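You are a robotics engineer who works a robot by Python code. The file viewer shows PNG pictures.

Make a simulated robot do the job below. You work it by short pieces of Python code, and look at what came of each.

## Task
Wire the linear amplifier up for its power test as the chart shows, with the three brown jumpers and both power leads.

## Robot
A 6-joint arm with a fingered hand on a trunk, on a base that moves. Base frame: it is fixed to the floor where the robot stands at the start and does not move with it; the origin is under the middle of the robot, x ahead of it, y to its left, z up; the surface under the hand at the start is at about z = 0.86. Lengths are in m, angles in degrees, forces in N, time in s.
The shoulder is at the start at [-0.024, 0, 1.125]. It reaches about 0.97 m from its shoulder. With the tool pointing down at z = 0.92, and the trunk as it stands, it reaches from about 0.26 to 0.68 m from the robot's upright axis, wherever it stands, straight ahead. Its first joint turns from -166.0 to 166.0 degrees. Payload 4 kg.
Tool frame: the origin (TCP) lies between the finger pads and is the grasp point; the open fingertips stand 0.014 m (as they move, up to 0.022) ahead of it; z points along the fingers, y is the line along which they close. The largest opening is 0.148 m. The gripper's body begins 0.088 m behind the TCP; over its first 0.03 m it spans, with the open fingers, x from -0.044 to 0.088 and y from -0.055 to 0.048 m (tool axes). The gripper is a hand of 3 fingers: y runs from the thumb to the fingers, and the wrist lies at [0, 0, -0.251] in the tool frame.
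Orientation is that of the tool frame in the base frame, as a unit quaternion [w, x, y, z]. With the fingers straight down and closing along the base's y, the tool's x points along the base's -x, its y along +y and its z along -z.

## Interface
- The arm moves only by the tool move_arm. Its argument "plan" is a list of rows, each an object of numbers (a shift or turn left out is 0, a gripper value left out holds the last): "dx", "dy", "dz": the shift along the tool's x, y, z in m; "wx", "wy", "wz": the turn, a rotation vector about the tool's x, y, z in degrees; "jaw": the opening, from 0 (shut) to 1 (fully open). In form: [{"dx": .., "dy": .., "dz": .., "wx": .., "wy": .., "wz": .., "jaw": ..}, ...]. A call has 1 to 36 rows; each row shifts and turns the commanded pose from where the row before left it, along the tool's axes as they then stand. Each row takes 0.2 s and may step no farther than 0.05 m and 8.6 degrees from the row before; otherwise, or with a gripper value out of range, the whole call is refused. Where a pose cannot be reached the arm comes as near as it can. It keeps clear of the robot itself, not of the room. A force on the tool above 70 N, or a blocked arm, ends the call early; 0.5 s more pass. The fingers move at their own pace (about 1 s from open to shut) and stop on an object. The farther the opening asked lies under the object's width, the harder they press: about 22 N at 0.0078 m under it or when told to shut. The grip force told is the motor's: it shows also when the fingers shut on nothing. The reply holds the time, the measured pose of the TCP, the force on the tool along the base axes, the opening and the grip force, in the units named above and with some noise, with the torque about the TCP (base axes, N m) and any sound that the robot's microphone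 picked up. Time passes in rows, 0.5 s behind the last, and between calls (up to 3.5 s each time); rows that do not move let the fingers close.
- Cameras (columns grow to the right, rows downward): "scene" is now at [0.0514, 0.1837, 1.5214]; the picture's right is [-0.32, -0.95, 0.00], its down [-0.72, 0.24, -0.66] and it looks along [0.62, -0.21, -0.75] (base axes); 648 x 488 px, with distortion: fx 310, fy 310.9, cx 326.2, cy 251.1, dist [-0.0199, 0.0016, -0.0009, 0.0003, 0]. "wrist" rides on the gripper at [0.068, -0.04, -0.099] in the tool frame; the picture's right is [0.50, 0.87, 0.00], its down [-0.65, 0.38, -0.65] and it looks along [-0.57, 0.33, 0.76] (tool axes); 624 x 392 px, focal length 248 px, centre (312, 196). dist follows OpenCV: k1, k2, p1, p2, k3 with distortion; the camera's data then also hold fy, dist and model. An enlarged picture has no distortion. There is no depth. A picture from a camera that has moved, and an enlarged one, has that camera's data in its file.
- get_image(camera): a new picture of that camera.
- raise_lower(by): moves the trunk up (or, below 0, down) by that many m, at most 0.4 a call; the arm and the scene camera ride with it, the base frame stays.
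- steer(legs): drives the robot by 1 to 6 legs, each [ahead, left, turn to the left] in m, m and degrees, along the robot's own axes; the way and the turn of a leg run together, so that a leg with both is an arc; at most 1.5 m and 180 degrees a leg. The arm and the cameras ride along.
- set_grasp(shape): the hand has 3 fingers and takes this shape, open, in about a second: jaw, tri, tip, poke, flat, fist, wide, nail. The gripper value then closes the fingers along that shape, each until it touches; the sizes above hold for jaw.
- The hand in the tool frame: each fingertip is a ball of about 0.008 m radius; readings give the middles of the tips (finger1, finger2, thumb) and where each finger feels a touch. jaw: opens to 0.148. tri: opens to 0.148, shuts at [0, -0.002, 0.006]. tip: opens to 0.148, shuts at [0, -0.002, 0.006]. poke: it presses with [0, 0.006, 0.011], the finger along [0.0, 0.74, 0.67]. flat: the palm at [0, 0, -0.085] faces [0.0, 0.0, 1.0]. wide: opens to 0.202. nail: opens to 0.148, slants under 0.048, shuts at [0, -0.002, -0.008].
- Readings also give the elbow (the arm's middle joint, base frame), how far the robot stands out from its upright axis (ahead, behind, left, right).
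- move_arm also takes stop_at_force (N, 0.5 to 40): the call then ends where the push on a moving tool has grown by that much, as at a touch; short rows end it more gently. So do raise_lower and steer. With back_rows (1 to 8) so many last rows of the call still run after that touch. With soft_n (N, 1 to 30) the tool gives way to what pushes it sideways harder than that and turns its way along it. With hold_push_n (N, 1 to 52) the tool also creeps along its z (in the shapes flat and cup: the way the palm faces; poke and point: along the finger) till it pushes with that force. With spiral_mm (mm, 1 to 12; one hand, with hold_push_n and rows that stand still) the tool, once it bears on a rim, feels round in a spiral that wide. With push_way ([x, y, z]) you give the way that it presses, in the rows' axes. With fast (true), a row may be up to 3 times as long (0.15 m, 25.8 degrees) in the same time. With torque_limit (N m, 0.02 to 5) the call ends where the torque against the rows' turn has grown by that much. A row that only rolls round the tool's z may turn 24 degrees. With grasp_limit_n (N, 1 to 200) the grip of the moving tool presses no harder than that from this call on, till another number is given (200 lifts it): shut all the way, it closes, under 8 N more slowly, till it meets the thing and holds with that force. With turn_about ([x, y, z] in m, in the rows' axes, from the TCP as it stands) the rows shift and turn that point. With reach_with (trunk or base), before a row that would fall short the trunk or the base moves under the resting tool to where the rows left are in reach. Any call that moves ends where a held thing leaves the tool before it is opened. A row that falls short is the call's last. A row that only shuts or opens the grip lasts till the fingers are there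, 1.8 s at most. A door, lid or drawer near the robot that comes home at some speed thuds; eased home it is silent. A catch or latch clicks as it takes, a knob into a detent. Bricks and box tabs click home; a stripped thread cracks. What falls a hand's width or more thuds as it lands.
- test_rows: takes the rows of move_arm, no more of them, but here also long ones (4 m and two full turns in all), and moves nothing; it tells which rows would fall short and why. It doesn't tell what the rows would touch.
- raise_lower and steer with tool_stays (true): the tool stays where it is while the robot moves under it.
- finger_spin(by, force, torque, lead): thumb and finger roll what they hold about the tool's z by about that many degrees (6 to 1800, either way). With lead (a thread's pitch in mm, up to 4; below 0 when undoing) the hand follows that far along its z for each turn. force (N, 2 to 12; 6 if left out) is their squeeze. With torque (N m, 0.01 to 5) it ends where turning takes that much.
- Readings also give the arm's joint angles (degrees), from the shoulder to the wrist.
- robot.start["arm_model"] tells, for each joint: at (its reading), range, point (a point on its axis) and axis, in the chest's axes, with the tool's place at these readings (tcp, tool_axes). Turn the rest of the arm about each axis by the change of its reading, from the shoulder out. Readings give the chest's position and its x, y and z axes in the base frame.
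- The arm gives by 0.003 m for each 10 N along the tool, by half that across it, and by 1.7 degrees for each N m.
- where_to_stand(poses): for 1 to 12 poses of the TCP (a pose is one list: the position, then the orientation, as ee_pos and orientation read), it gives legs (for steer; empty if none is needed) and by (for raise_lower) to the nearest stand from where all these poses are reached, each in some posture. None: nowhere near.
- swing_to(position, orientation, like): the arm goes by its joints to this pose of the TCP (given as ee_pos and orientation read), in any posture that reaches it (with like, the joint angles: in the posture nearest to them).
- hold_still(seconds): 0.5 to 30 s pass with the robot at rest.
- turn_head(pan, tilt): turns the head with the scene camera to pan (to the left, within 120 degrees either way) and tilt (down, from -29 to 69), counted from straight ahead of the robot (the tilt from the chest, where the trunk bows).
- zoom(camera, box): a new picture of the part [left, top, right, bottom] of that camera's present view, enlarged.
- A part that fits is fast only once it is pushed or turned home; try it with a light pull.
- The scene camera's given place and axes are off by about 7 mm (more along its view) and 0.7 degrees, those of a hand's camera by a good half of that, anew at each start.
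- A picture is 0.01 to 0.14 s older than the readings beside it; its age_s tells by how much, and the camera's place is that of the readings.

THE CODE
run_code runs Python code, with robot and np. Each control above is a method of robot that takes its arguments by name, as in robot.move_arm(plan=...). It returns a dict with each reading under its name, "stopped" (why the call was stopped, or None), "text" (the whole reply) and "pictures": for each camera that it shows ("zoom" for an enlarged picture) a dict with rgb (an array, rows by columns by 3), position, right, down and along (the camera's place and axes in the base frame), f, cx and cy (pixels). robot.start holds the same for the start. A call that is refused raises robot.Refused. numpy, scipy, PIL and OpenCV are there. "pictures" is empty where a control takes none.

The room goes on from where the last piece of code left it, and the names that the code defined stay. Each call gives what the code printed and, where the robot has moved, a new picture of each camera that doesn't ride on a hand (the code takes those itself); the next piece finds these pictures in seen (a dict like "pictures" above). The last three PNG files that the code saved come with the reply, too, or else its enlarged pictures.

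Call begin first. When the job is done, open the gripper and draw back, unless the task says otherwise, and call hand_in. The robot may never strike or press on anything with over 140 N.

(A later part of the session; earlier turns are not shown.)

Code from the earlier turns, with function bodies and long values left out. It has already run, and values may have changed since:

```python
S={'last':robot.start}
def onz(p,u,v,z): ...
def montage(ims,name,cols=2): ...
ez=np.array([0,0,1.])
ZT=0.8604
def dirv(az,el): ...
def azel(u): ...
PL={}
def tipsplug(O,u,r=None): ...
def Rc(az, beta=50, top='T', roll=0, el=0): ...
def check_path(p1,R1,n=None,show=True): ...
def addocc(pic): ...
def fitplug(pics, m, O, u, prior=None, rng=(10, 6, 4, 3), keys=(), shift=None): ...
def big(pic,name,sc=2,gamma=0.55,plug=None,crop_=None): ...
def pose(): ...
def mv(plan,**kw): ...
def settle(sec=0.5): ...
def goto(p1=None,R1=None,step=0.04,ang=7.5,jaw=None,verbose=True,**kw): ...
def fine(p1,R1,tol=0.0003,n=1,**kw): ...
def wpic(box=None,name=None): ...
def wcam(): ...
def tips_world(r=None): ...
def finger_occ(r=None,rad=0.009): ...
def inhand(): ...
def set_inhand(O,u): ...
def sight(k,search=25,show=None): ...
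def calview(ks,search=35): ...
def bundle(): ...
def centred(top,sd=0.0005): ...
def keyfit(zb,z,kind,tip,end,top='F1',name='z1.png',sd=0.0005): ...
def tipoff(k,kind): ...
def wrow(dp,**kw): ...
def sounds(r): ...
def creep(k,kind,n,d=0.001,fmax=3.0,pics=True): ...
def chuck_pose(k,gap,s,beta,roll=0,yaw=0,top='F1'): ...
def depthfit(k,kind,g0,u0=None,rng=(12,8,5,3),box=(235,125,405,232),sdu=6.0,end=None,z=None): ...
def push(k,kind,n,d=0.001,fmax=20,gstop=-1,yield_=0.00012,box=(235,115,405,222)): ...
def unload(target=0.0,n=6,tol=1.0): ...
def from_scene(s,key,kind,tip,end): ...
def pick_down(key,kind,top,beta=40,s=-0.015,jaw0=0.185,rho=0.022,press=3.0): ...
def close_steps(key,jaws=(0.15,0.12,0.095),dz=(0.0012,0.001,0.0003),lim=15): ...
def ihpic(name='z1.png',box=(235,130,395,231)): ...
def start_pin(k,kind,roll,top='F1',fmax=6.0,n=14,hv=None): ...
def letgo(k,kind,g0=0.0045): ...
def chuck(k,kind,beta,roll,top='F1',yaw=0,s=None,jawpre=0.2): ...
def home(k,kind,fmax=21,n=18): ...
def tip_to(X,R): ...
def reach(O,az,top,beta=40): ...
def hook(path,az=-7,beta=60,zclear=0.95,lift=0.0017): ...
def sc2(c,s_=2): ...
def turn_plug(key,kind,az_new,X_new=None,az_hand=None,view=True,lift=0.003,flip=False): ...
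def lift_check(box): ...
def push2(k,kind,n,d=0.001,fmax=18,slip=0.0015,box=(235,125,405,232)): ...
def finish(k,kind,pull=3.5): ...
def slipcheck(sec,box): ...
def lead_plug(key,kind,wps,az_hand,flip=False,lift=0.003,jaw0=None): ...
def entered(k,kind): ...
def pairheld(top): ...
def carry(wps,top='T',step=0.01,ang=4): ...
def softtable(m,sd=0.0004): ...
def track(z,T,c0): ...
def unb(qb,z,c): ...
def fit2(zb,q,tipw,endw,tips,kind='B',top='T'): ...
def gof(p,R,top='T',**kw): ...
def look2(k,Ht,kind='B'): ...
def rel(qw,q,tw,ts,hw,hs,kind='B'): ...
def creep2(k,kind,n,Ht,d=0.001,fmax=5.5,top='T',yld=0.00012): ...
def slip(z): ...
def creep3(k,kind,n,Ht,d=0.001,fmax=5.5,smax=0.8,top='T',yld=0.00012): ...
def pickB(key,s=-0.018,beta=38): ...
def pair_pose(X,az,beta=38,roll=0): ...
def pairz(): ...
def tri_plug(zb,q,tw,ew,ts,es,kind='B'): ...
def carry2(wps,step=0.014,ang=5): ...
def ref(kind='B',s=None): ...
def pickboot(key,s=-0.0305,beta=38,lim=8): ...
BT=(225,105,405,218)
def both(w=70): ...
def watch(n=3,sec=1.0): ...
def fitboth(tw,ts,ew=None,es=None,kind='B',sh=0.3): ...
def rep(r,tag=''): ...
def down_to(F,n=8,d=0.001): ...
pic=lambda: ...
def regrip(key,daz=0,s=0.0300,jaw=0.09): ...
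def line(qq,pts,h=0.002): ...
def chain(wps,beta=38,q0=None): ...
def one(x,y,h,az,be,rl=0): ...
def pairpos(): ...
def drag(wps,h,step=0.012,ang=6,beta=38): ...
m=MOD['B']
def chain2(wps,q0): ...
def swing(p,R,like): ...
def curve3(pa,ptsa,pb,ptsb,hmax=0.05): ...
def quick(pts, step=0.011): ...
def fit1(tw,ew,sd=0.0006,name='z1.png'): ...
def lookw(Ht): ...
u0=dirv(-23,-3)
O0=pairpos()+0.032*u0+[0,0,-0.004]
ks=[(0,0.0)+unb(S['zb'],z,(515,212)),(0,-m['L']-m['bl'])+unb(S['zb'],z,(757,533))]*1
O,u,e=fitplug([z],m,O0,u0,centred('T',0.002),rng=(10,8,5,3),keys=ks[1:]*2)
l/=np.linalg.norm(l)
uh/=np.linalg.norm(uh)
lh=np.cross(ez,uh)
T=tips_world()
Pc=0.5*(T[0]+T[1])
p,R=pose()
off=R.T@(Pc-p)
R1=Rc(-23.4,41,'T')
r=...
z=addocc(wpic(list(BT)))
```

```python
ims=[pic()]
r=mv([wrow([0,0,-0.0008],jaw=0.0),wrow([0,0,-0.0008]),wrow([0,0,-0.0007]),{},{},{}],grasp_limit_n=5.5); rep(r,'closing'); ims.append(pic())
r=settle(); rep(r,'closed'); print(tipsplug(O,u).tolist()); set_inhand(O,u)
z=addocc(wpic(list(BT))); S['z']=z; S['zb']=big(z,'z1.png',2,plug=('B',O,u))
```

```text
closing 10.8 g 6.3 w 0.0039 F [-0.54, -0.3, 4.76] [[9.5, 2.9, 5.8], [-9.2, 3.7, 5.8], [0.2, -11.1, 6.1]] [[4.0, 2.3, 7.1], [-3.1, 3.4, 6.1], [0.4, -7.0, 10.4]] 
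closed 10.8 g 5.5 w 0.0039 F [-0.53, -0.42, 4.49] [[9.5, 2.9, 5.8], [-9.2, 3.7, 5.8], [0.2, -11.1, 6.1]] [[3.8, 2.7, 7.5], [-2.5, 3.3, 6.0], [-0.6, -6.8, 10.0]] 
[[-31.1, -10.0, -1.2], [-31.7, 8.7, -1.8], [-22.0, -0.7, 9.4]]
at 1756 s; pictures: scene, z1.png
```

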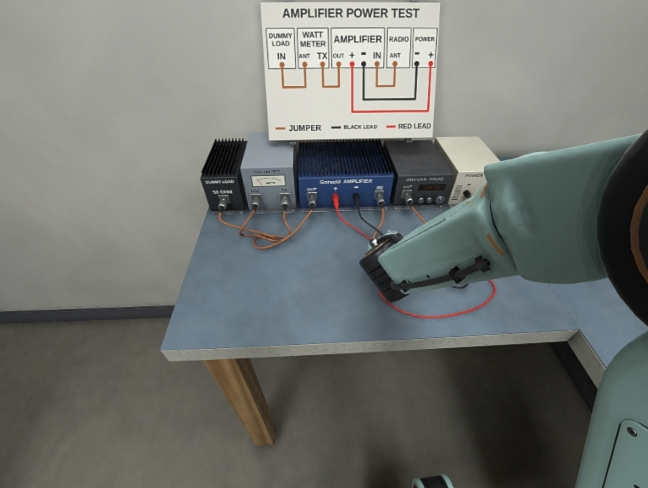

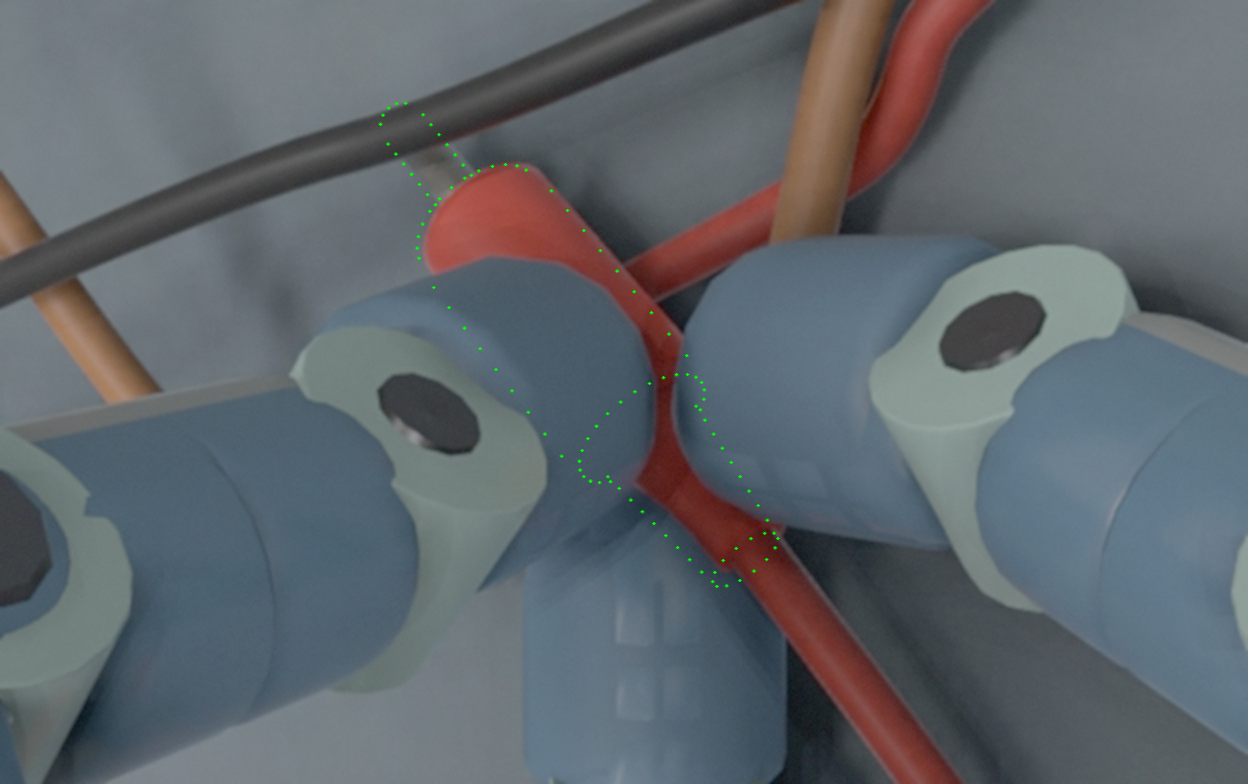

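```python
X0=pairpos(); uh=dirv(-23.4,0); AN=np.array([0.5225,-0.0655,ZT+0.0145]); Xt=AN-0.0115*uh
def at(P,h): return np.array([P[0],P[1],ZT+h])
r=quick([(at(X0,0.017),0.002),(at(X0-0.014*uh,0.022),0.005),(at(X0-0.016*uh,0.042),0.006),(at(Xt,0.042),0.009),(at(Xt,0.032),0.004)])
r=settle(); rep(r,'over'); z=addocc(wpic(list(BT))); S['z']=z; S['zb']=big(z,'z1.png',2); big(wpic([165,40,465,228]),'z2.png',2);
```

```text
over 31.2 g 5.3 w 0.0032 F [0.18, -0.04, -0.41] [[9.5, 2.9, 5.8], [-9.1, 2.9, 5.8], [-0.5, -7.0, 4.4]] [[3.4, 3.0, 7.1], [-3.9, 3.5, 5.2], [-0.1, -3.4, 10.4]]
at 1761 s; pictures: scene, z1.png, z2.png
```

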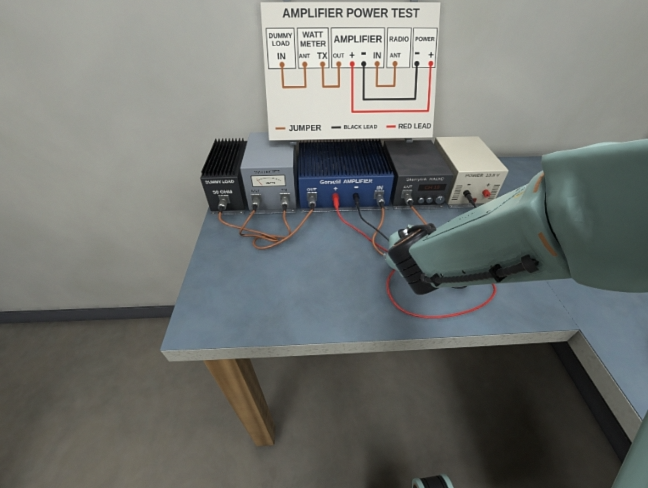

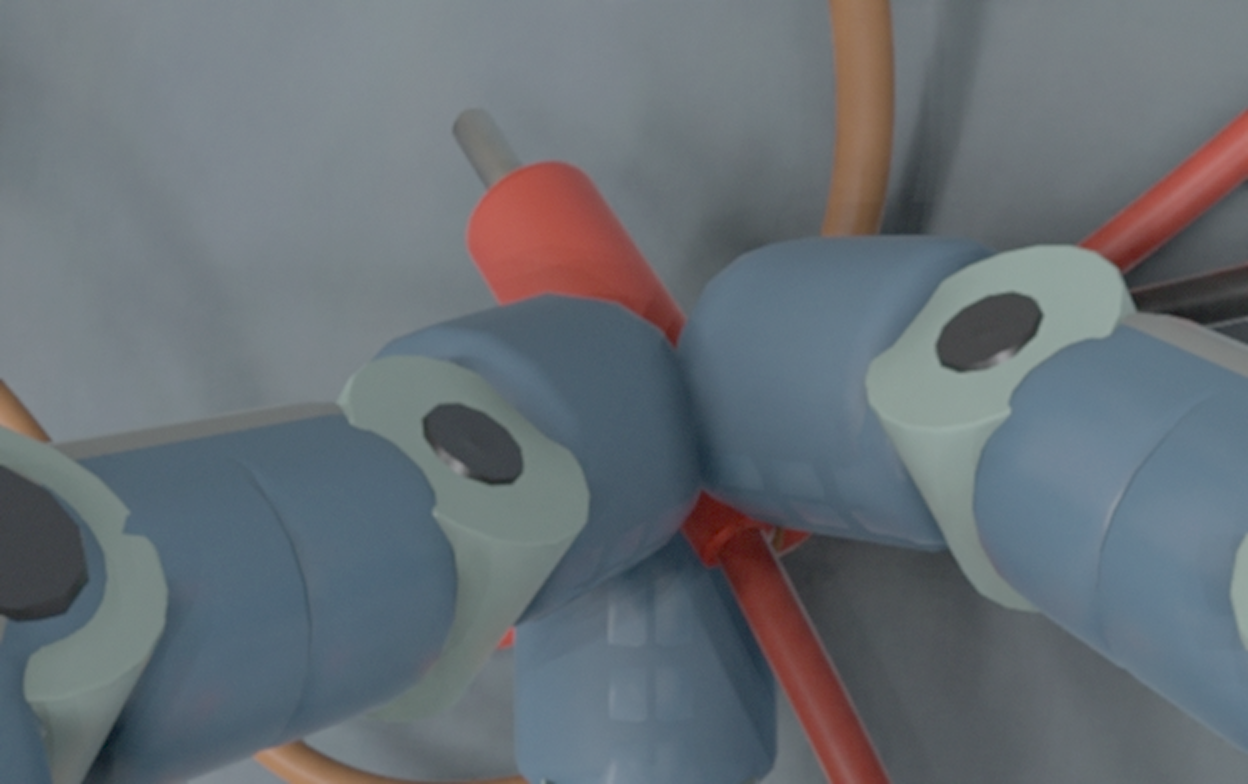

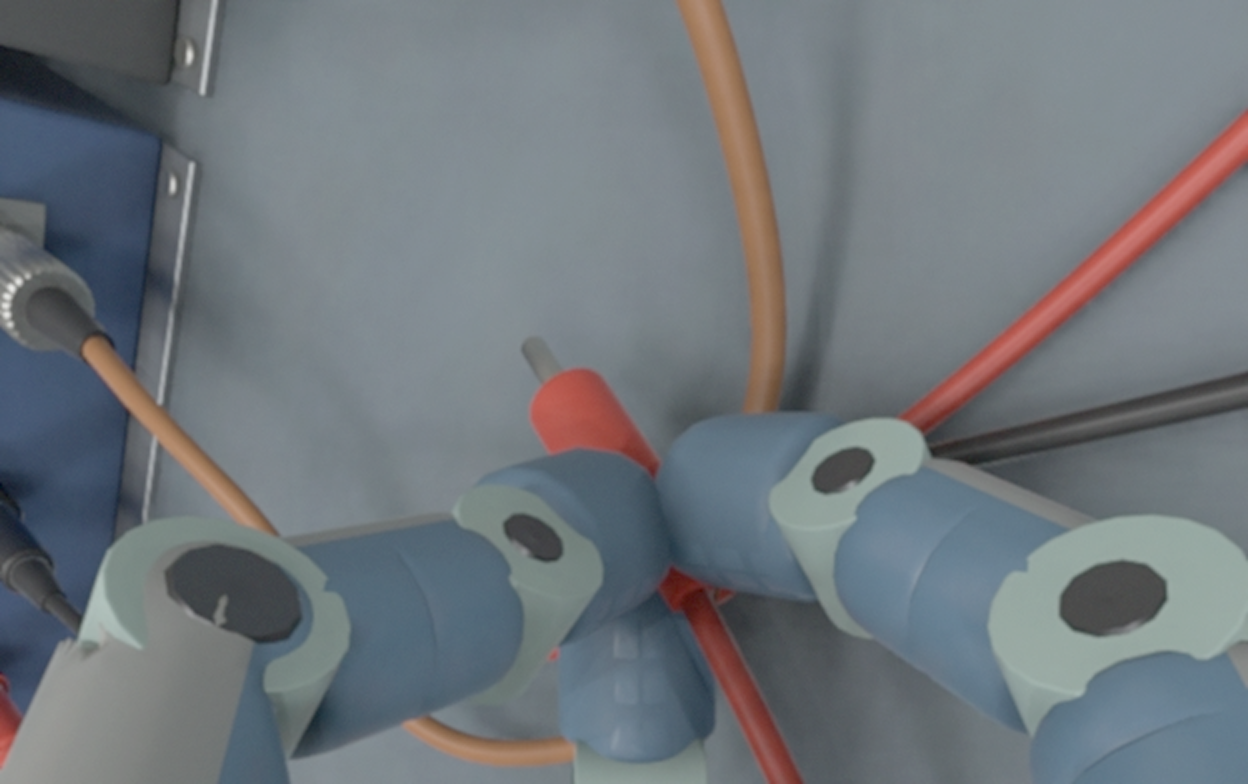

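```python
r=mv([wrow([0,0,-0.002]),wrow([0,0,-0.002]),wrow([0,0,-0.002]),{},{}]); rep(r)
down_to(0.6,n=5); im0=pic()
r=mv([wrow([0,0,0.002],jaw=0.09),{},{}],grasp_limit_n=15); r=settle(); rep(r,'loose')
z=addocc(wpic(list(BT))); S['z']=z; S['zb']=big(z,'z1.png',2)
```

```text
25.2 g 5.8 w 0.0032 F [0.06, 0.33, -0.16] [[9.5, 2.9, 5.8], [-9.1, 2.9, 5.8], [-0.5, -7.0, 4.4]] [[2.7, 2.7, 7.7], [-3.5, 2.8, 5.8], [-0.4, -3.7, 10.5]] 
 24.2 g 5.1 w 0.0032 F [-0.13, -0.21, -0.42] [[9.5, 2.9, 5.8], [-9.1, 2.9, 5.8], [-0.5, -7.0, 4.4]] [[3.4, 2.6, 7.0], [-3.5, 3.0, 6.0], [-0.7, -3.9, 10.1]] 
 23.2 g 5.5 w 0.0032 F [-0.1, 0.1, 0.12] [[9.5, 2.9, 5.8], [-9.1, 2.9, 5.8], [-0.5, -7.0, 4.4]] [[3.2, 2.0, 7.0], [-4.0, 2.7, 6.3], [0.0, -4.2, 10.0]] 
 22.2 g 5.1 w 0.0032 F [-0.22, -0.02, -0.43] [[9.5, 2.9, 5.8], [-9.1, 2.9, 5.8], [-0.5, -7.0, 4.4]] [[2.8, 2.6, 6.8], [-3.8, 2.4, 5.6], [0.0, -4.6, 10.2]] 
 21.2 g 5.9 w 0.0032 F [-0.06, 0.1, 0.2] [[9.5, 2.9, 5.8], [-9.1, 2.9, 5.8], [-0.5, -7.0, 4.4]] [[2.2, 3.1, 7.4], [-3.9, 2.3, 6.3], [0.5, -4.5, 9.8]] 
 20.2 g 5.0 w 0.0032 F [-0.23, 0.1, 0.24] [[9.5, 2.9, 5.8], [-9.1, 2.9, 5.8], [-0.5, -7.0, 4.4]] [[3.2, 3.1, 7.0], [-3.9, 2.9, 6.7], [0.0, -3.9, 10.4]] 
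loose 17.8 g 0.1 w 0.0138 F [0.38, 0.06, 0.23] [[12.7, 8.6, 6.2], [-14.0, 7.5, 5.5], [-0.5, -15.3, 6.5]] []
at 1767 s; pictures: scene, z1.png
```

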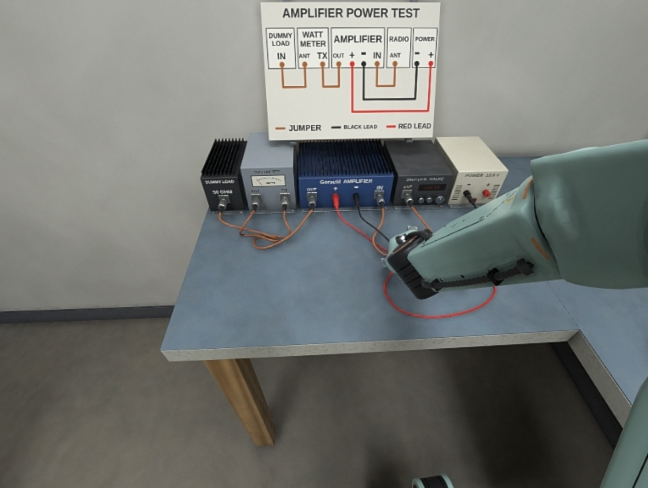

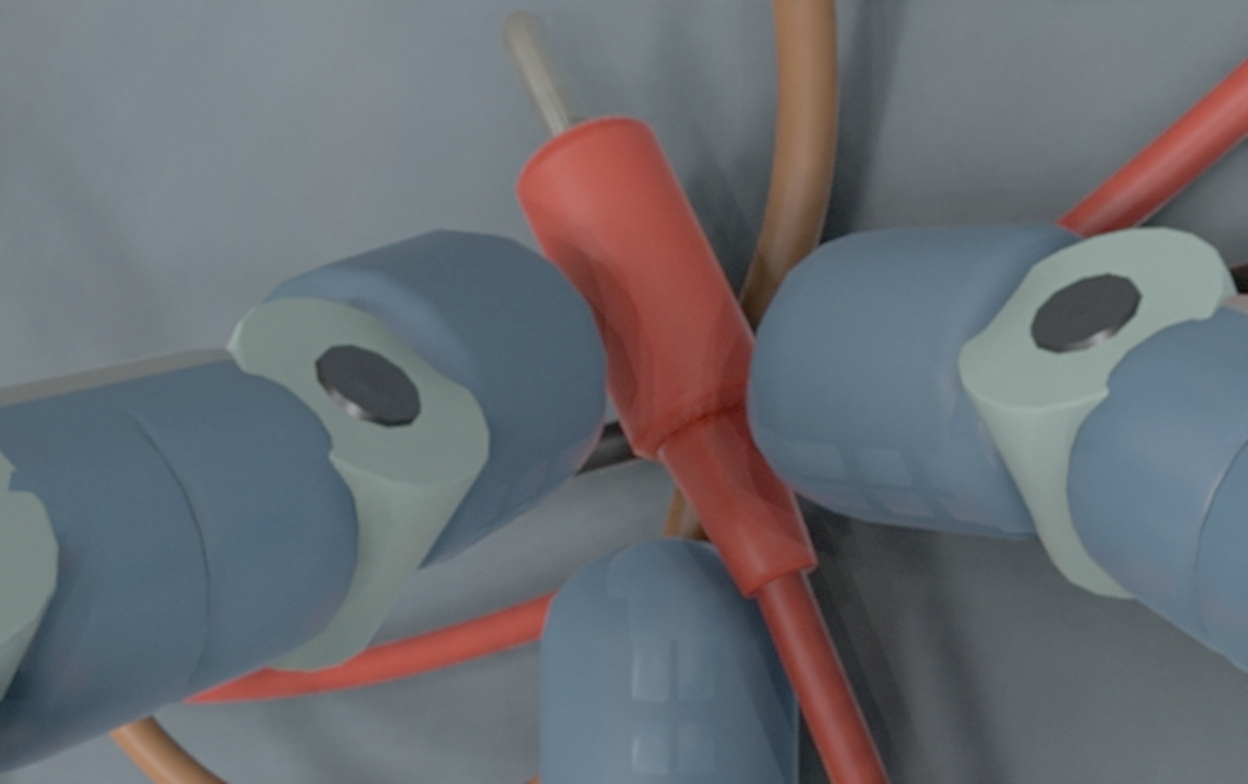

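```python
def fitfree(tw,ew,az,el,sd=0.0025,dz=-0.001):
    z=S['z']; u0=dirv(az,el); T=tips_world(); O0=0.5*(T[0]+T[1])+0.033*u0+[0,0,dz]
    ks=[(0,m['pin']-m['pr'])+unb(S['zb'],z,tw),(0,-m['L']-m['bl'])+unb(S['zb'],z,ew)]*3
    O,u,e=fitplug([z],m,O0,u0,centred('T',sd),rng=(8,5,3),keys=ks); print(O,np.round(azel(u),1),round(e,2),tipsplug(O,u).tolist(),'h',[float(round((O-s_*u)[2]*1000-ZT*1000,1)) for s_ in (-0.013,0,0.01,0.02,0.032)]); big(z,'z1.png',2,plug=('B',O,u)); return O,u
O,u=fitfree((523,32),(782,573),-35,8); PL['Rb']=(O,u); l=np.cross(ez,u); l/=np.linalg.norm(l)
for nm,pts,h in (('jumper',[(807,60),(800,190),(765,290),(690,510)],0.008),('black',[(605,448),(1240,280)],0.010),('red',[(350,675),(540,615),(1075,225)],0.002)):
    print(nm,[np.round([(onz(S['zb'],a,b,ZT+h)-O)@u*1000,(onz(S['zb'],a,b,ZT+h)-O)@l*1000],1).tolist() for a,b in pts])
```

```text
[ 0.5366 -0.0804  0.8776] [-38.8  -0.8] 0.36 [[-30.1, -13.4, -0.5], [-37.1, 12.4, 0.8], [-18.5, 3.6, 17.5]] h [17.0, 17.2, 17.3, 17.5, 17.6]
jumper [[-2.2, -16.6], [-10.1, -11.0], [-14.9, -4.1], [-26.2, 12.3]]
black [[-17.8, 16.2], [-36.0, -37.3]]
red [[-17.0, 68.3], [-24.2, 38.7], [-23.8, -26.5]]
at 1767 s; pictures: z1.png
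```

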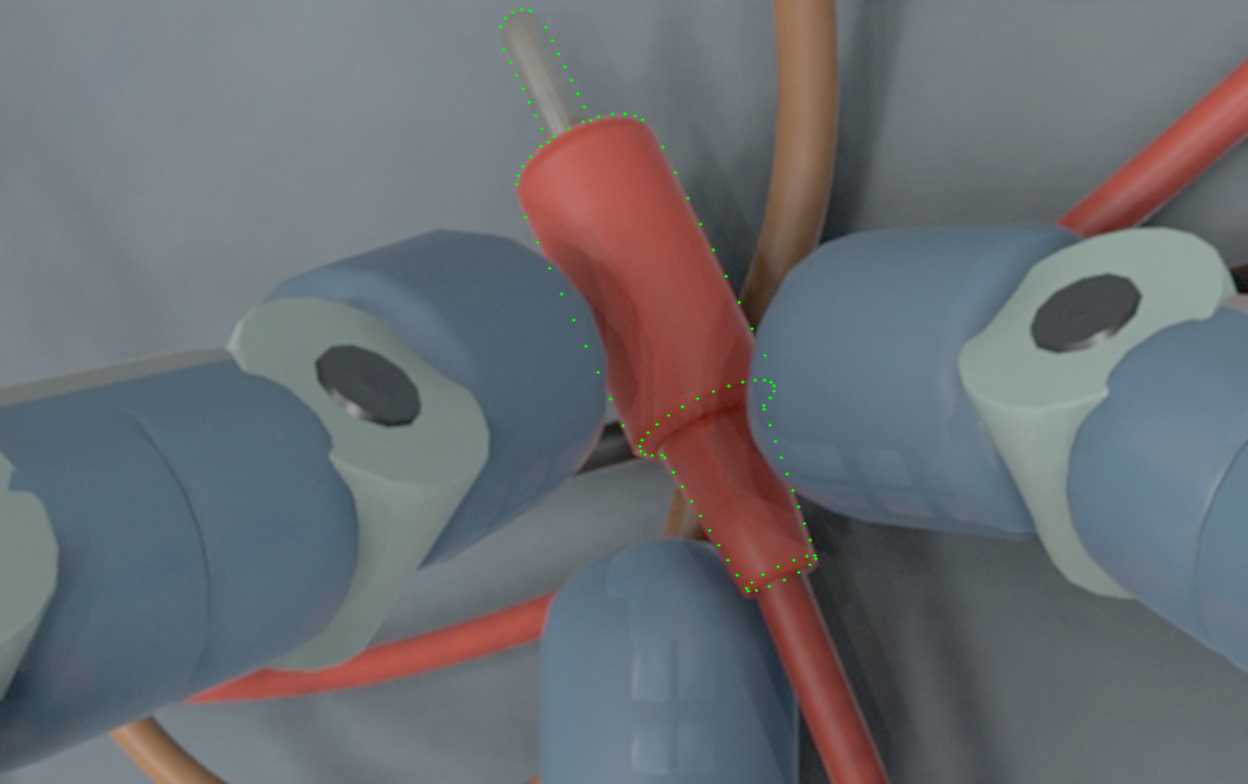

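```python
uh=np.array([u[0],u[1],0]); uh/=np.linalg.norm(uh); lh=np.cross(ez,uh)
T=tips_world(); Pc=0.5*(T[0]+T[1]); p,R=pose(); off=R.T@(Pc-p); R1=Rc(-37,45,'T'); assert check_path(Pc-R1@off,R1)
r=goto(Pc+0.0003*uh+[0,0,0.001]-R1@off,R1,step=0.002,ang=2.5,verbose=False); r=settle(); rep(r); print(tipsplug(O,u).tolist()); ims=[pic()]
for i in range(9):
    r=mv([wrow(np.array([0,0,-0.0012])),{},{}]); rep(r)
    if i in (3,5): ims.append(pic())
    if r['mean force'][2]>1.5 or pairz()<8.8: break
ims.append(pic()); montage(ims,'m1.png')
z=addocc(wpic(list(BT))); S['z']=z; S['zb']=big(z,'z1.png',2)
```

```text
path ok min [  -7.    5.  122. -105.   24.  -63.    0.] max [ -4.   7. 127. -85.  31. -51.   0.] end [ -7.   7. 122. -85.  31. -63.   0.]
 18.9 g 0.1 w 0.0138 F [0.01, 0.22, -0.22] [[12.7, 8.6, 6.2], [-14.0, 7.5, 5.5], [-0.5, -15.3, 6.5]] [] 
[[-33.0, -13.7, 0.6], [-33.5, 13.0, 1.9], [-16.6, 0.1, 17.6]]
 17.7 g 0.0 w 0.0138 F [-0.46, -0.57, 0.46] [[12.7, 8.6, 6.2], [-14.0, 7.5, 5.5], [-0.5, -15.3, 6.5]] [] 
 16.5 g 0.1 w 0.0138 F [-0.29, -0.16, -0.24] [[12.7, 8.6, 6.2], [-14.0, 7.5, 5.5], [-0.5, -15.3, 6.5]] [] 
 15.3 g 0.1 w 0.0138 F [-0.05, -0.03, 0.02] [[12.7, 8.6, 6.2], [-14.0, 7.5, 5.5], [-0.5, -15.3, 6.5]] [] 
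 14.1 g 0.1 w 0.0138 F [0.05, 0.17, 0.19] [[12.7, 8.6, 6.2], [-14.0, 7.5, 5.5], [-0.5, -15.3, 6.5]] [] 
 13.8 g 0.2 w 0.0138 F [-0.11, 0.15, 0.83] [[13.0, 7.1, 5.1], [-14.0, 7.5, 5.5], [-0.5, -15.3, 6.5]] [] 
 13.4 g 0.1 w 0.0137 F [-0.13, -0.2, 2.02] [[13.0, 7.1, 5.1], [-14.0, 7.5, 5.5], [-0.5, -15.3, 6.5]] []
at 1773 s; pictures: scene, m1.png, z1.png
```

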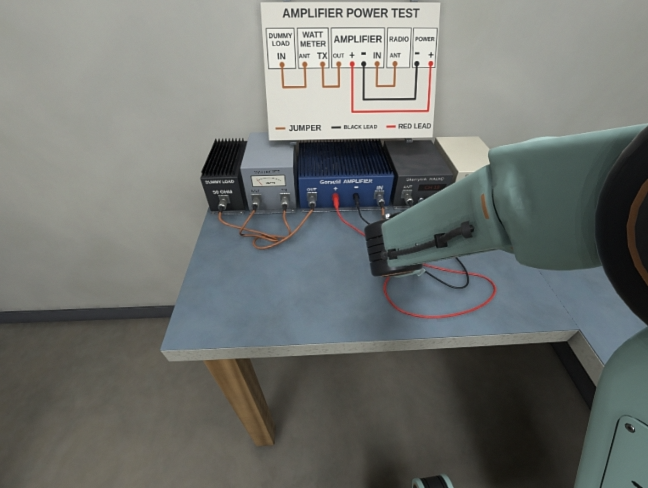

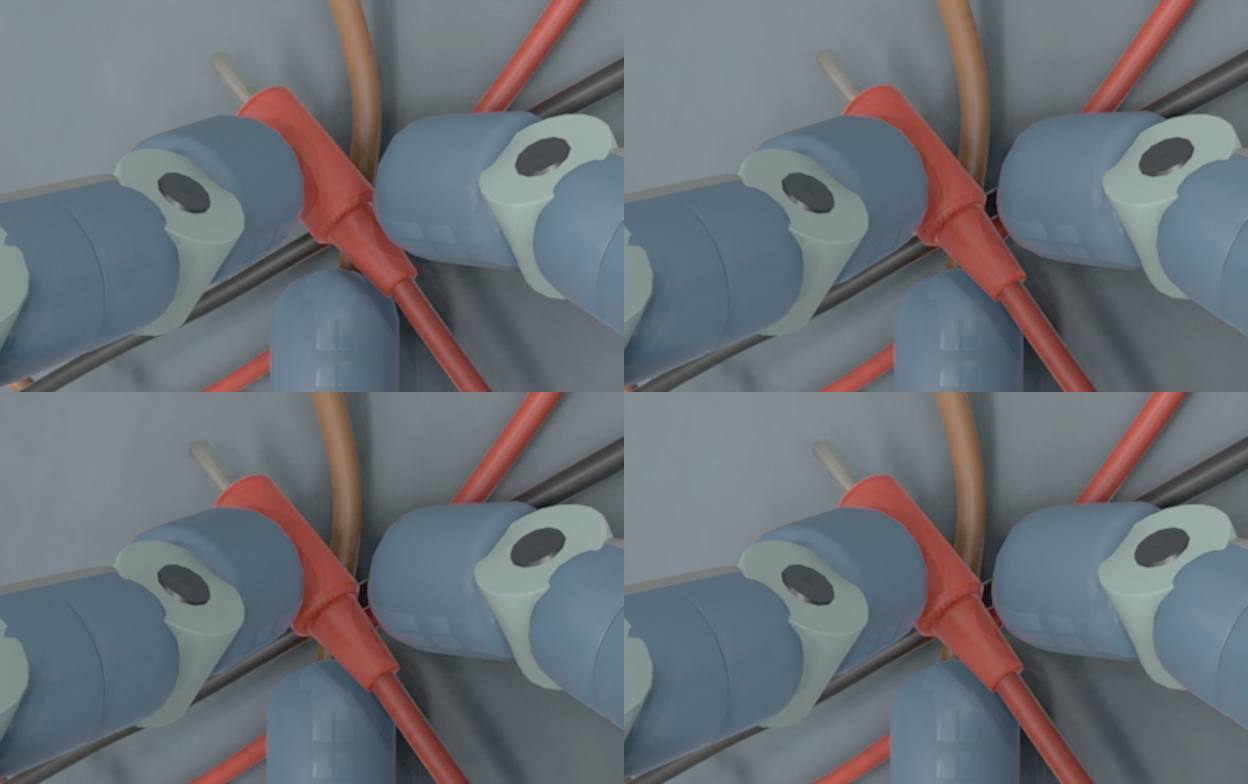

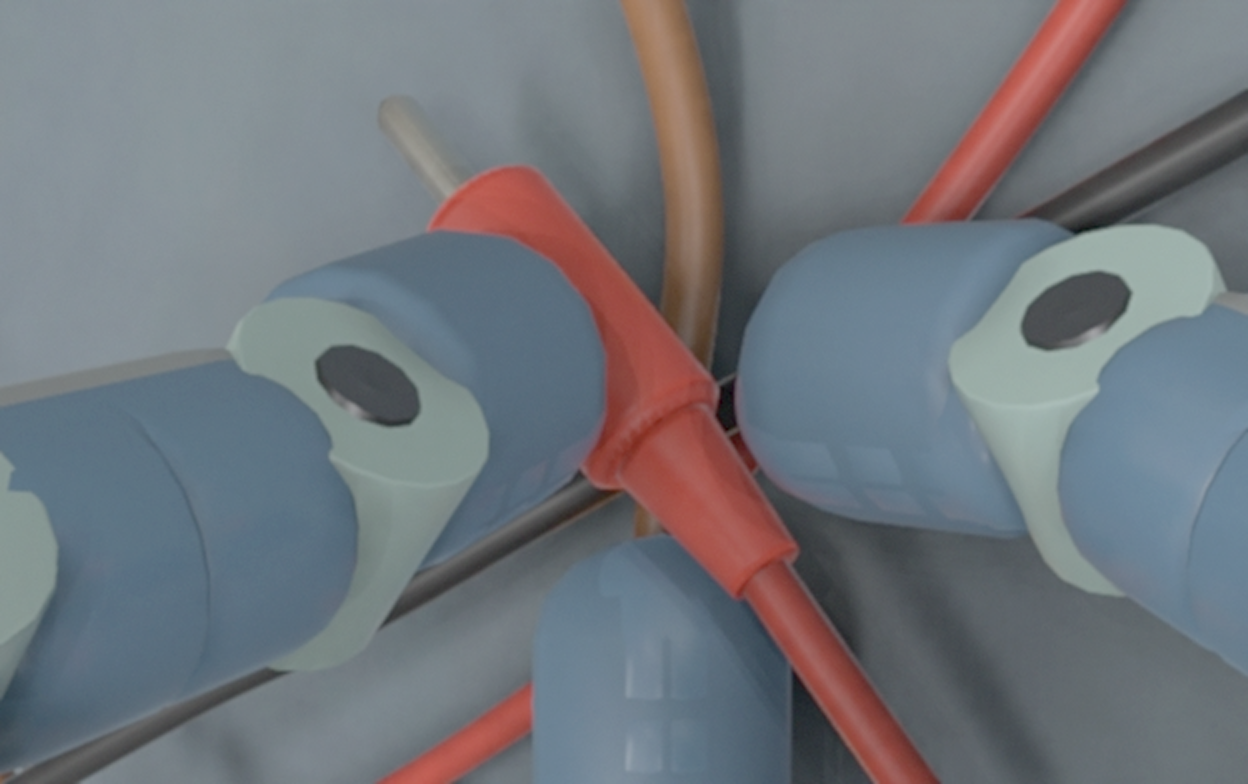

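```python
r=mv([wrow(np.array([0,0,-0.0012])),{},{}]); rep(r)
z=addocc(wpic(list(BT))); S['z']=z; S['zb']=big(z,None,2)
O,u=fitfree((393,113),(760,573),-38,1,sd=0.0015,dz=0.003); PL['Rb']=(O,u); ims=[pic()]
r=mv([wrow([0,0,-0.0005],jaw=0.0),wrow([0,0,-0.0005]),{},{},{}],grasp_limit_n=5); rep(r,'closing')
r=settle(); rep(r,'closed'); ims.append(pic()); montage(ims,'m1.png'); set_inhand(O,u)
z=addocc(wpic(list(BT))); S['z']=z; S['zb']=big(z,'z2.png',2)
```

```text
14.0 g 0.1 w 0.0131 F [0.22, 0.77, 3.43] [[12.6, 6.8, 4.7], [-12.9, 5.2, 6.0], [-0.5, -15.3, 6.5]] [None, None, [0.5, -9.6, 11.8]] 
[ 0.5358 -0.0813  0.8766] [-40.2  -0.4] 0.32 [[-32.9, -13.5, -2.5], [-32.2, 12.1, -2.3], [-16.9, 0.5, 12.0]] h [16.1, 16.2, 16.2, 16.3, 16.4]
closing 13.6 g 5.5 w 0.0076 F [-0.75, 0.05, 3.17] [[9.8, 4.7, 4.5], [-8.7, 2.8, 4.8], [0.1, -10.4, 3.4]] [[4.3, 1.5, 5.6], [-2.6, 2.2, 4.4], [0.6, -8.0, 10.6]] 
closed 13.6 g 4.9 w 0.0076 F [-0.58, 0.77, 3.6] [[9.8, 4.7, 4.5], [-8.7, 2.8, 4.8], [0.1, -10.4, 3.4]] [[4.3, 2.6, 6.6], [-2.7, 2.2, 4.4], [1.1, -7.9, 10.2]]
at 1776 s; pictures: scene, z1.png, m1.png, z2.png
```

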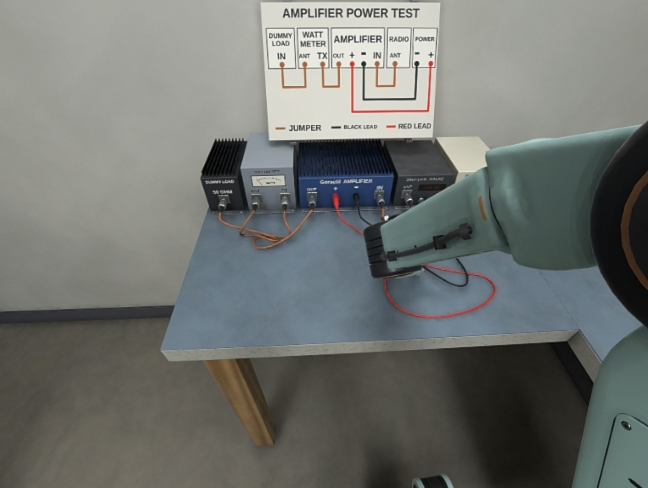

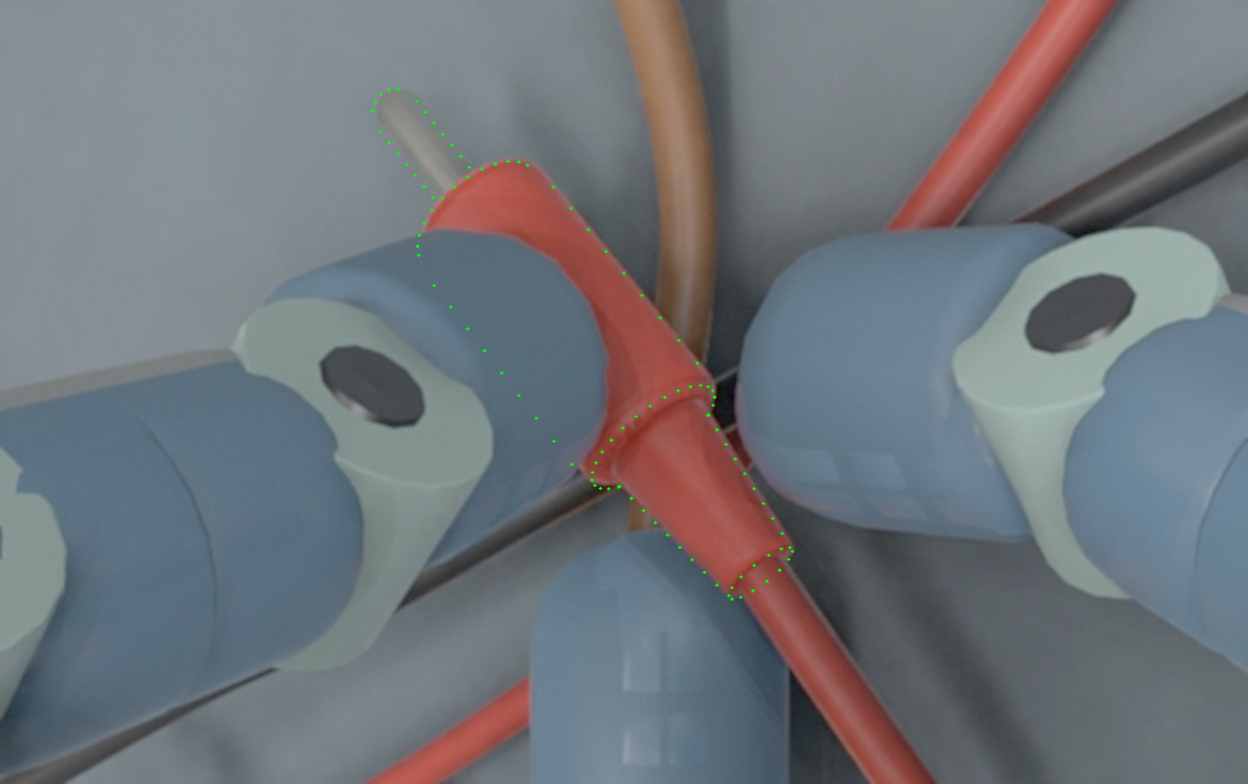

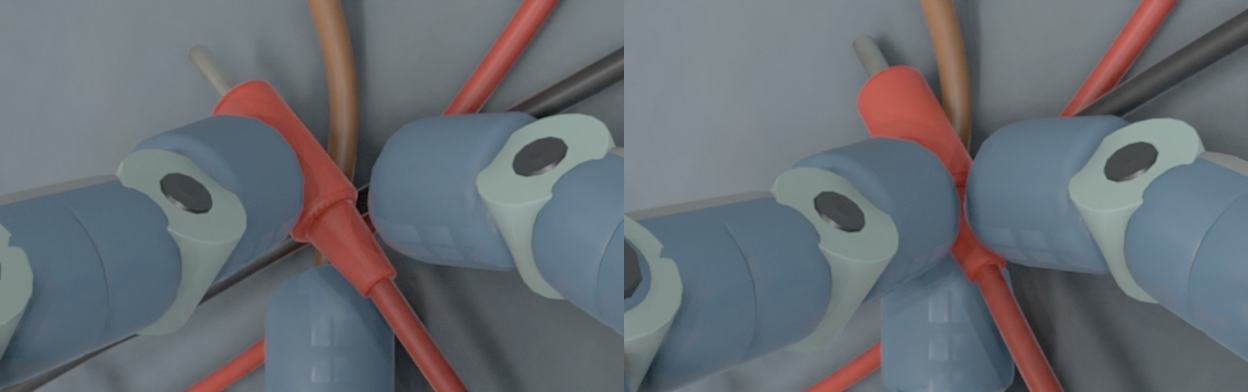

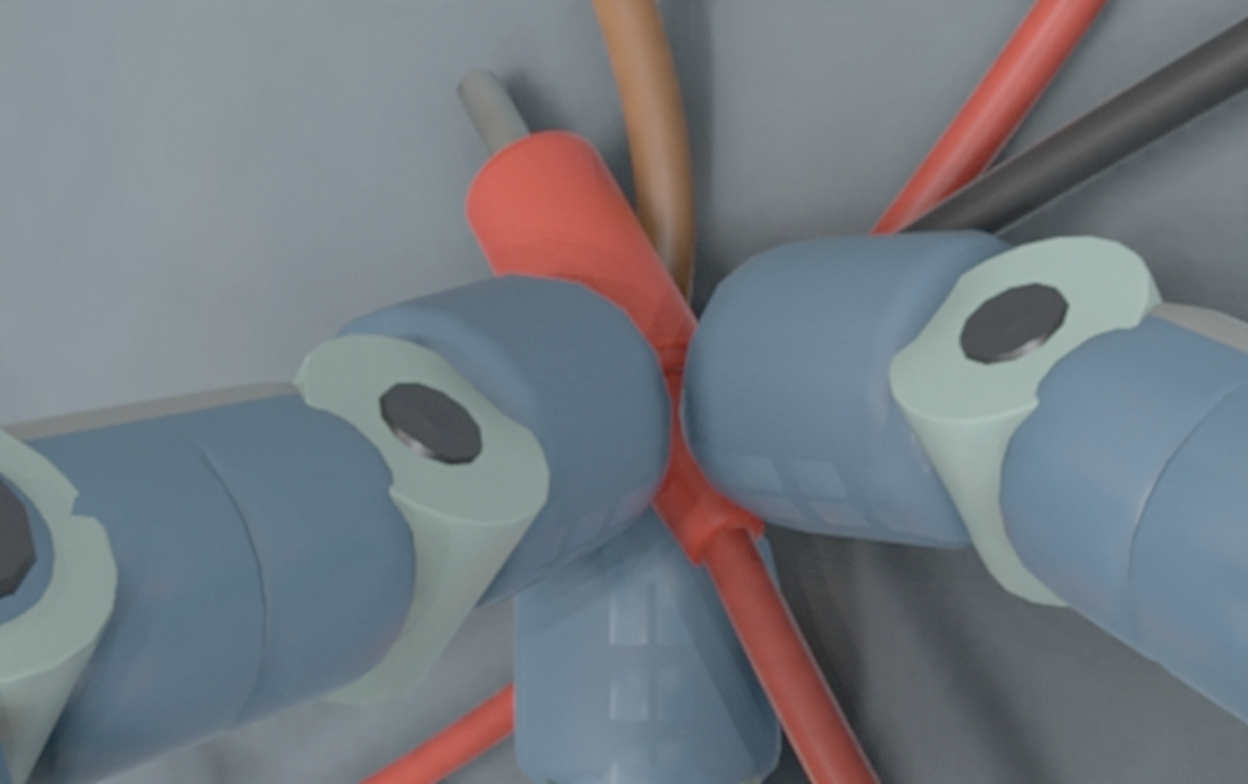

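```python
O,u=inhand(); un=dirv(-42,-12); set_inhand(O-0.033*u+0.035*un,un); fit1((479,90),(725,537),name=None)
r=gof(pose()[0]+[0,0,0.012],pose()[1],step=0.002); r=settle(); rep(r,'lifted')
watch(3,1.0); rep(S['last'])
z=addocc(wpic(list(BT))); S['z']=z; S['zb']=big(z,'z1.png',2,plug=('B',)+inhand())
```

```text
[ 0.5356 -0.0828  0.8673] [-41. -15.] beta 29.6 0.27 [[-33.7, -9.3, -2.7], [-33.8, 9.2, -1.5], [-27.9, 1.0, 10.8]]
lifted 25.1 g 4.7 w 0.0075 F [0.07, 0.04, -0.24] [[9.8, 4.7, 4.5], [-7.9, 3.0, 5.1], [-0.5, -9.4, 3.9]] [[4.5, 1.9, 6.7], [-2.7, 2.3, 5.2], [-0.7, -6.2, 8.7]] 
(array([0, 0]), 0.984909176826477) 5.1 0.0075 [[0.0098, 0.0047, 0.0045], [-0.0079, 0.003, 0.0051], [-0.0005, -0.0094, 0.0039]] [True, True, True]
(array([0, 0]), 0.9858463406562805) 5.3 0.0075 [[0.0098, 0.0047, 0.0045], [-0.0079, 0.003, 0.0051], [-0.0005, -0.0094, 0.0039]] [True, True, True]
(array([0, 0]), 0.9860702157020569) 5.0 0.0075 [[0.0098, 0.0047, 0.0045], [-0.0079, 0.003, 0.0051], [-0.0005, -0.0094, 0.0039]] [True, True, True]
 25.1 g 5.0 w 0.0075 F [0.44, 0.27, -0.12] [[9.8, 4.7, 4.5], [-7.9, 3.0, 5.1], [-0.5, -9.4, 3.9]] [[5.3, 1.1, 6.1], [-2.9, 1.7, 4.8], [0.3, -5.9, 8.9]]
at 1781 s; pictures: scene, z1.png
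```

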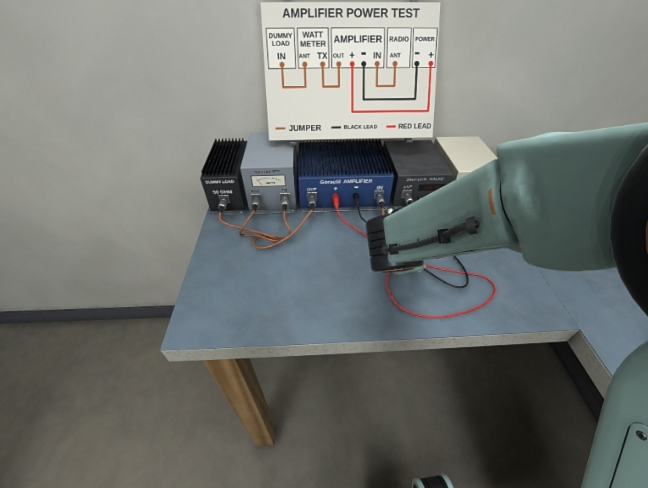

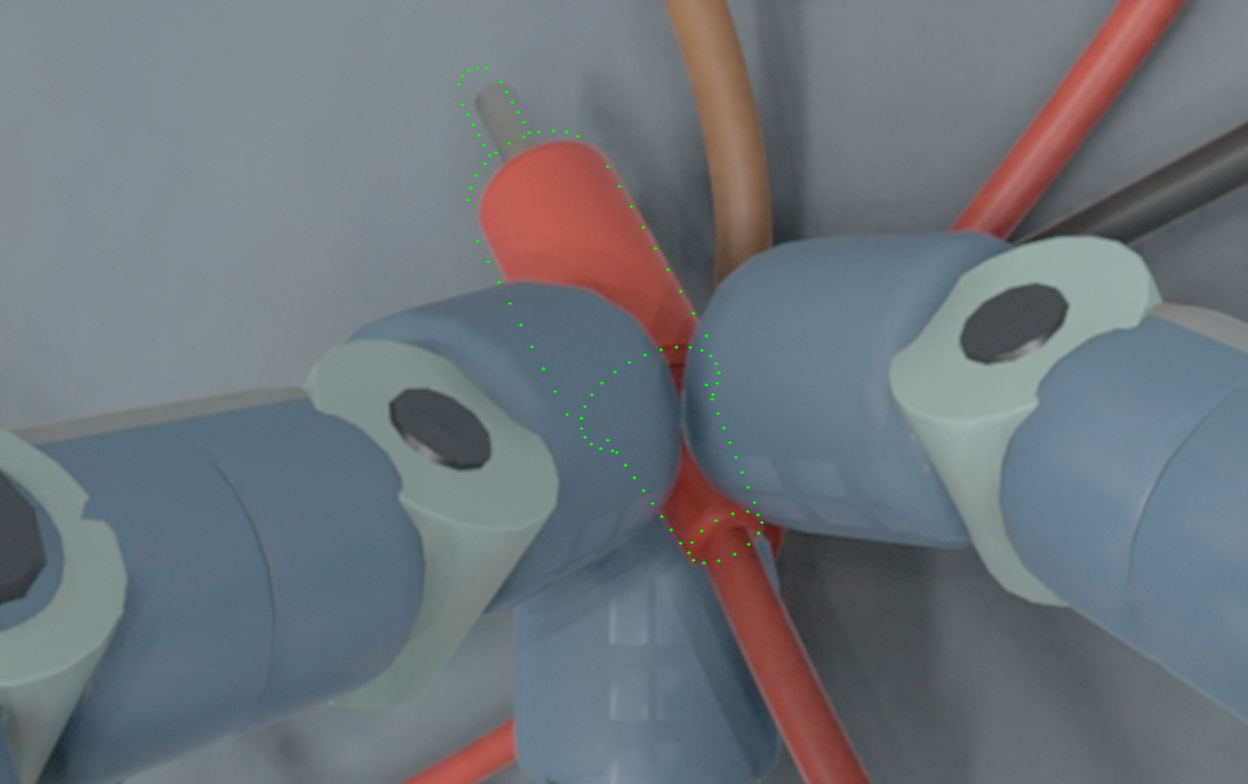

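```python
fit1((496,105),(722,537),name=None)
r=gof(pose()[0]+[0,0,0.03],pose()[1],step=0.006); r=settle(); rep(r,'lifted'); print(r['joint angles'])
q0=np.array(r['joint angles'],float)
for be in (34,38,42):
    print(be); chain2([(0.505,-0.09,0.08,az,be,0) for az in (-30,-20,-14)],q0); chain2([(0.505,-0.09,0.08,az,be,0) for az in (4,10,18)],np.array([20,0,0,125,-90,-20,-100.]))
chain2([(0.52,-0.2,0.09,15,32,0),(0.54,-0.3,0.08,5,28,0),(0.59,-0.335,0.05,-7.2,26,0),(0.627,-0.333,0.04,-7.2,26,0),(0.627,-0.333,0.04,-7.2,26,-10)],np.array([30,0,0,120,-90,-30,-100.]))
zw=wpic(); big(zw,'z2.png',2);
```

```text
[ 0.5362 -0.0828  0.8774] [-39.8 -18.4] beta 26.4 0.28 [[-33.6, -9.2, -3.0], [-33.1, 8.5, -2.1], [-28.3, 1.5, 9.7]]
lifted 54.8 g 5.8 w 0.0075 F [0.15, -0.26, -0.35] [[9.8, 4.7, 4.5], [-7.9, 3.0, 5.1], [-0.5, -9.4, 3.9]] [[3.2, 1.5, 6.3], [-2.7, 2.1, 5.6], [-0.1, -5.8, 8.5]] 
[-7.4, 3.4, 0.0, 120.0, -76.4, 31.9, -72.5]
34
(0.505, -0.09, 0.08, -30, 34, 0) [  -3.   -1.    0.  129. -112.   29.  -46.] 0.0
(0.505, -0.09, 0.08, -20, 34, 0) [   3.   -3.    0.  132. -138.   21.  -30.] 0.0
(0.505, -0.09, 0.08, -14, 34, 0) [   7.   -4.    0.  133. -164.   18.  -10.] 0.0
(0.505, -0.09, 0.08, 4, 34, 0) [  19.   -2.    0.  132.  -55.  -26. -138.] 0.0
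(0.505, -0.09, 0.08, 10, 34, 0) [  23.   -1.    0.  130.  -67.  -32. -132.] 0.0
(0.505, -0.09, 0.08, 18, 34, 0) [  27.    2.    0.  127.  -79.  -40. -128.] 0.0
38
(0.505, -0.09, 0.08, -30, 38, 0) [  -2.   -2.    0.  127. -100.   25.  -58.] 0.0
(0.505, -0.09, 0.08, -20, 38, 0) [   4.   -4.    0.  130. -125.   15.  -44.] 0.0
(0.505, -0.09, 0.08, -14, 38, 0) [   8.   -4.    0.  130. -157.   11.  -18.] 0.0
(0.505, -0.09, 0.08, 4, 38, 0) [  19.   -3.    0.  129.  -68.  -22. -125.] 0.0
(0.505, -0.09, 0.08, 10, 38, 0) [  22.   -1.    0.  127.  -78.  -28. -121.] 0.0
(0.505, -0.09, 0.08, 18, 38, 0) [  26.    1.    0.  124.  -87.  -36. -119.] 0.0
42
(0.505, -0.09, 0.08, -30, 42, 0) [ -1.  -2.   0. 124. -85.  23. -73.] 0.0
(0.505, -0.09, 0.08, -20, 42, 0) [  4.  -4.   0. 127. -99.  11. -70.] 0.0
(0.505, -0.09, 0.08, -14, 42, 0) [   8.   -4.    0.  127. -129.    5.  -46.] 0.0
(0.505, -0.09, 0.08, 4, 42, 0) [  18.   -3.    0.  126.  -86.  -19. -107.] 0.0
(0.505, -0.09, 0.08, 10, 42, 0) [  21.   -2.    0.  125.  -91.  -25. -107.] 0.0
(0.505, -0.09, 0.08, 18, 42, 0) [  25.    1.    0.  122.  -97.  -34. -109.] 0.0
(0.52, -0.2, 0.09, 15, 32, 0) [  39.   10.    0.  116.  -86.  -48. -123.] 0.0
(0.54, -0.3, 0.08, 5, 28, 0) [  45.   18.    0.  108.  -78.  -48. -126.] 0.0
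(0.59, -0.335, 0.05, -7.2, 26, 0) [  39.   24.    0.  104.  -59.  -38. -135.] 0.0
(0.627, -0.333, 0.04, -7.2, 26, 0) [  36.   28.    0.   97.  -58.  -34. -133.] 0.0
(0.627, -0.333, 0.04, -7.2, 26, -10) [  34.   27.    0.  100.  -48.  -31. -151.] 0.0
at 1783 s; pictures: scene, z2.png
```

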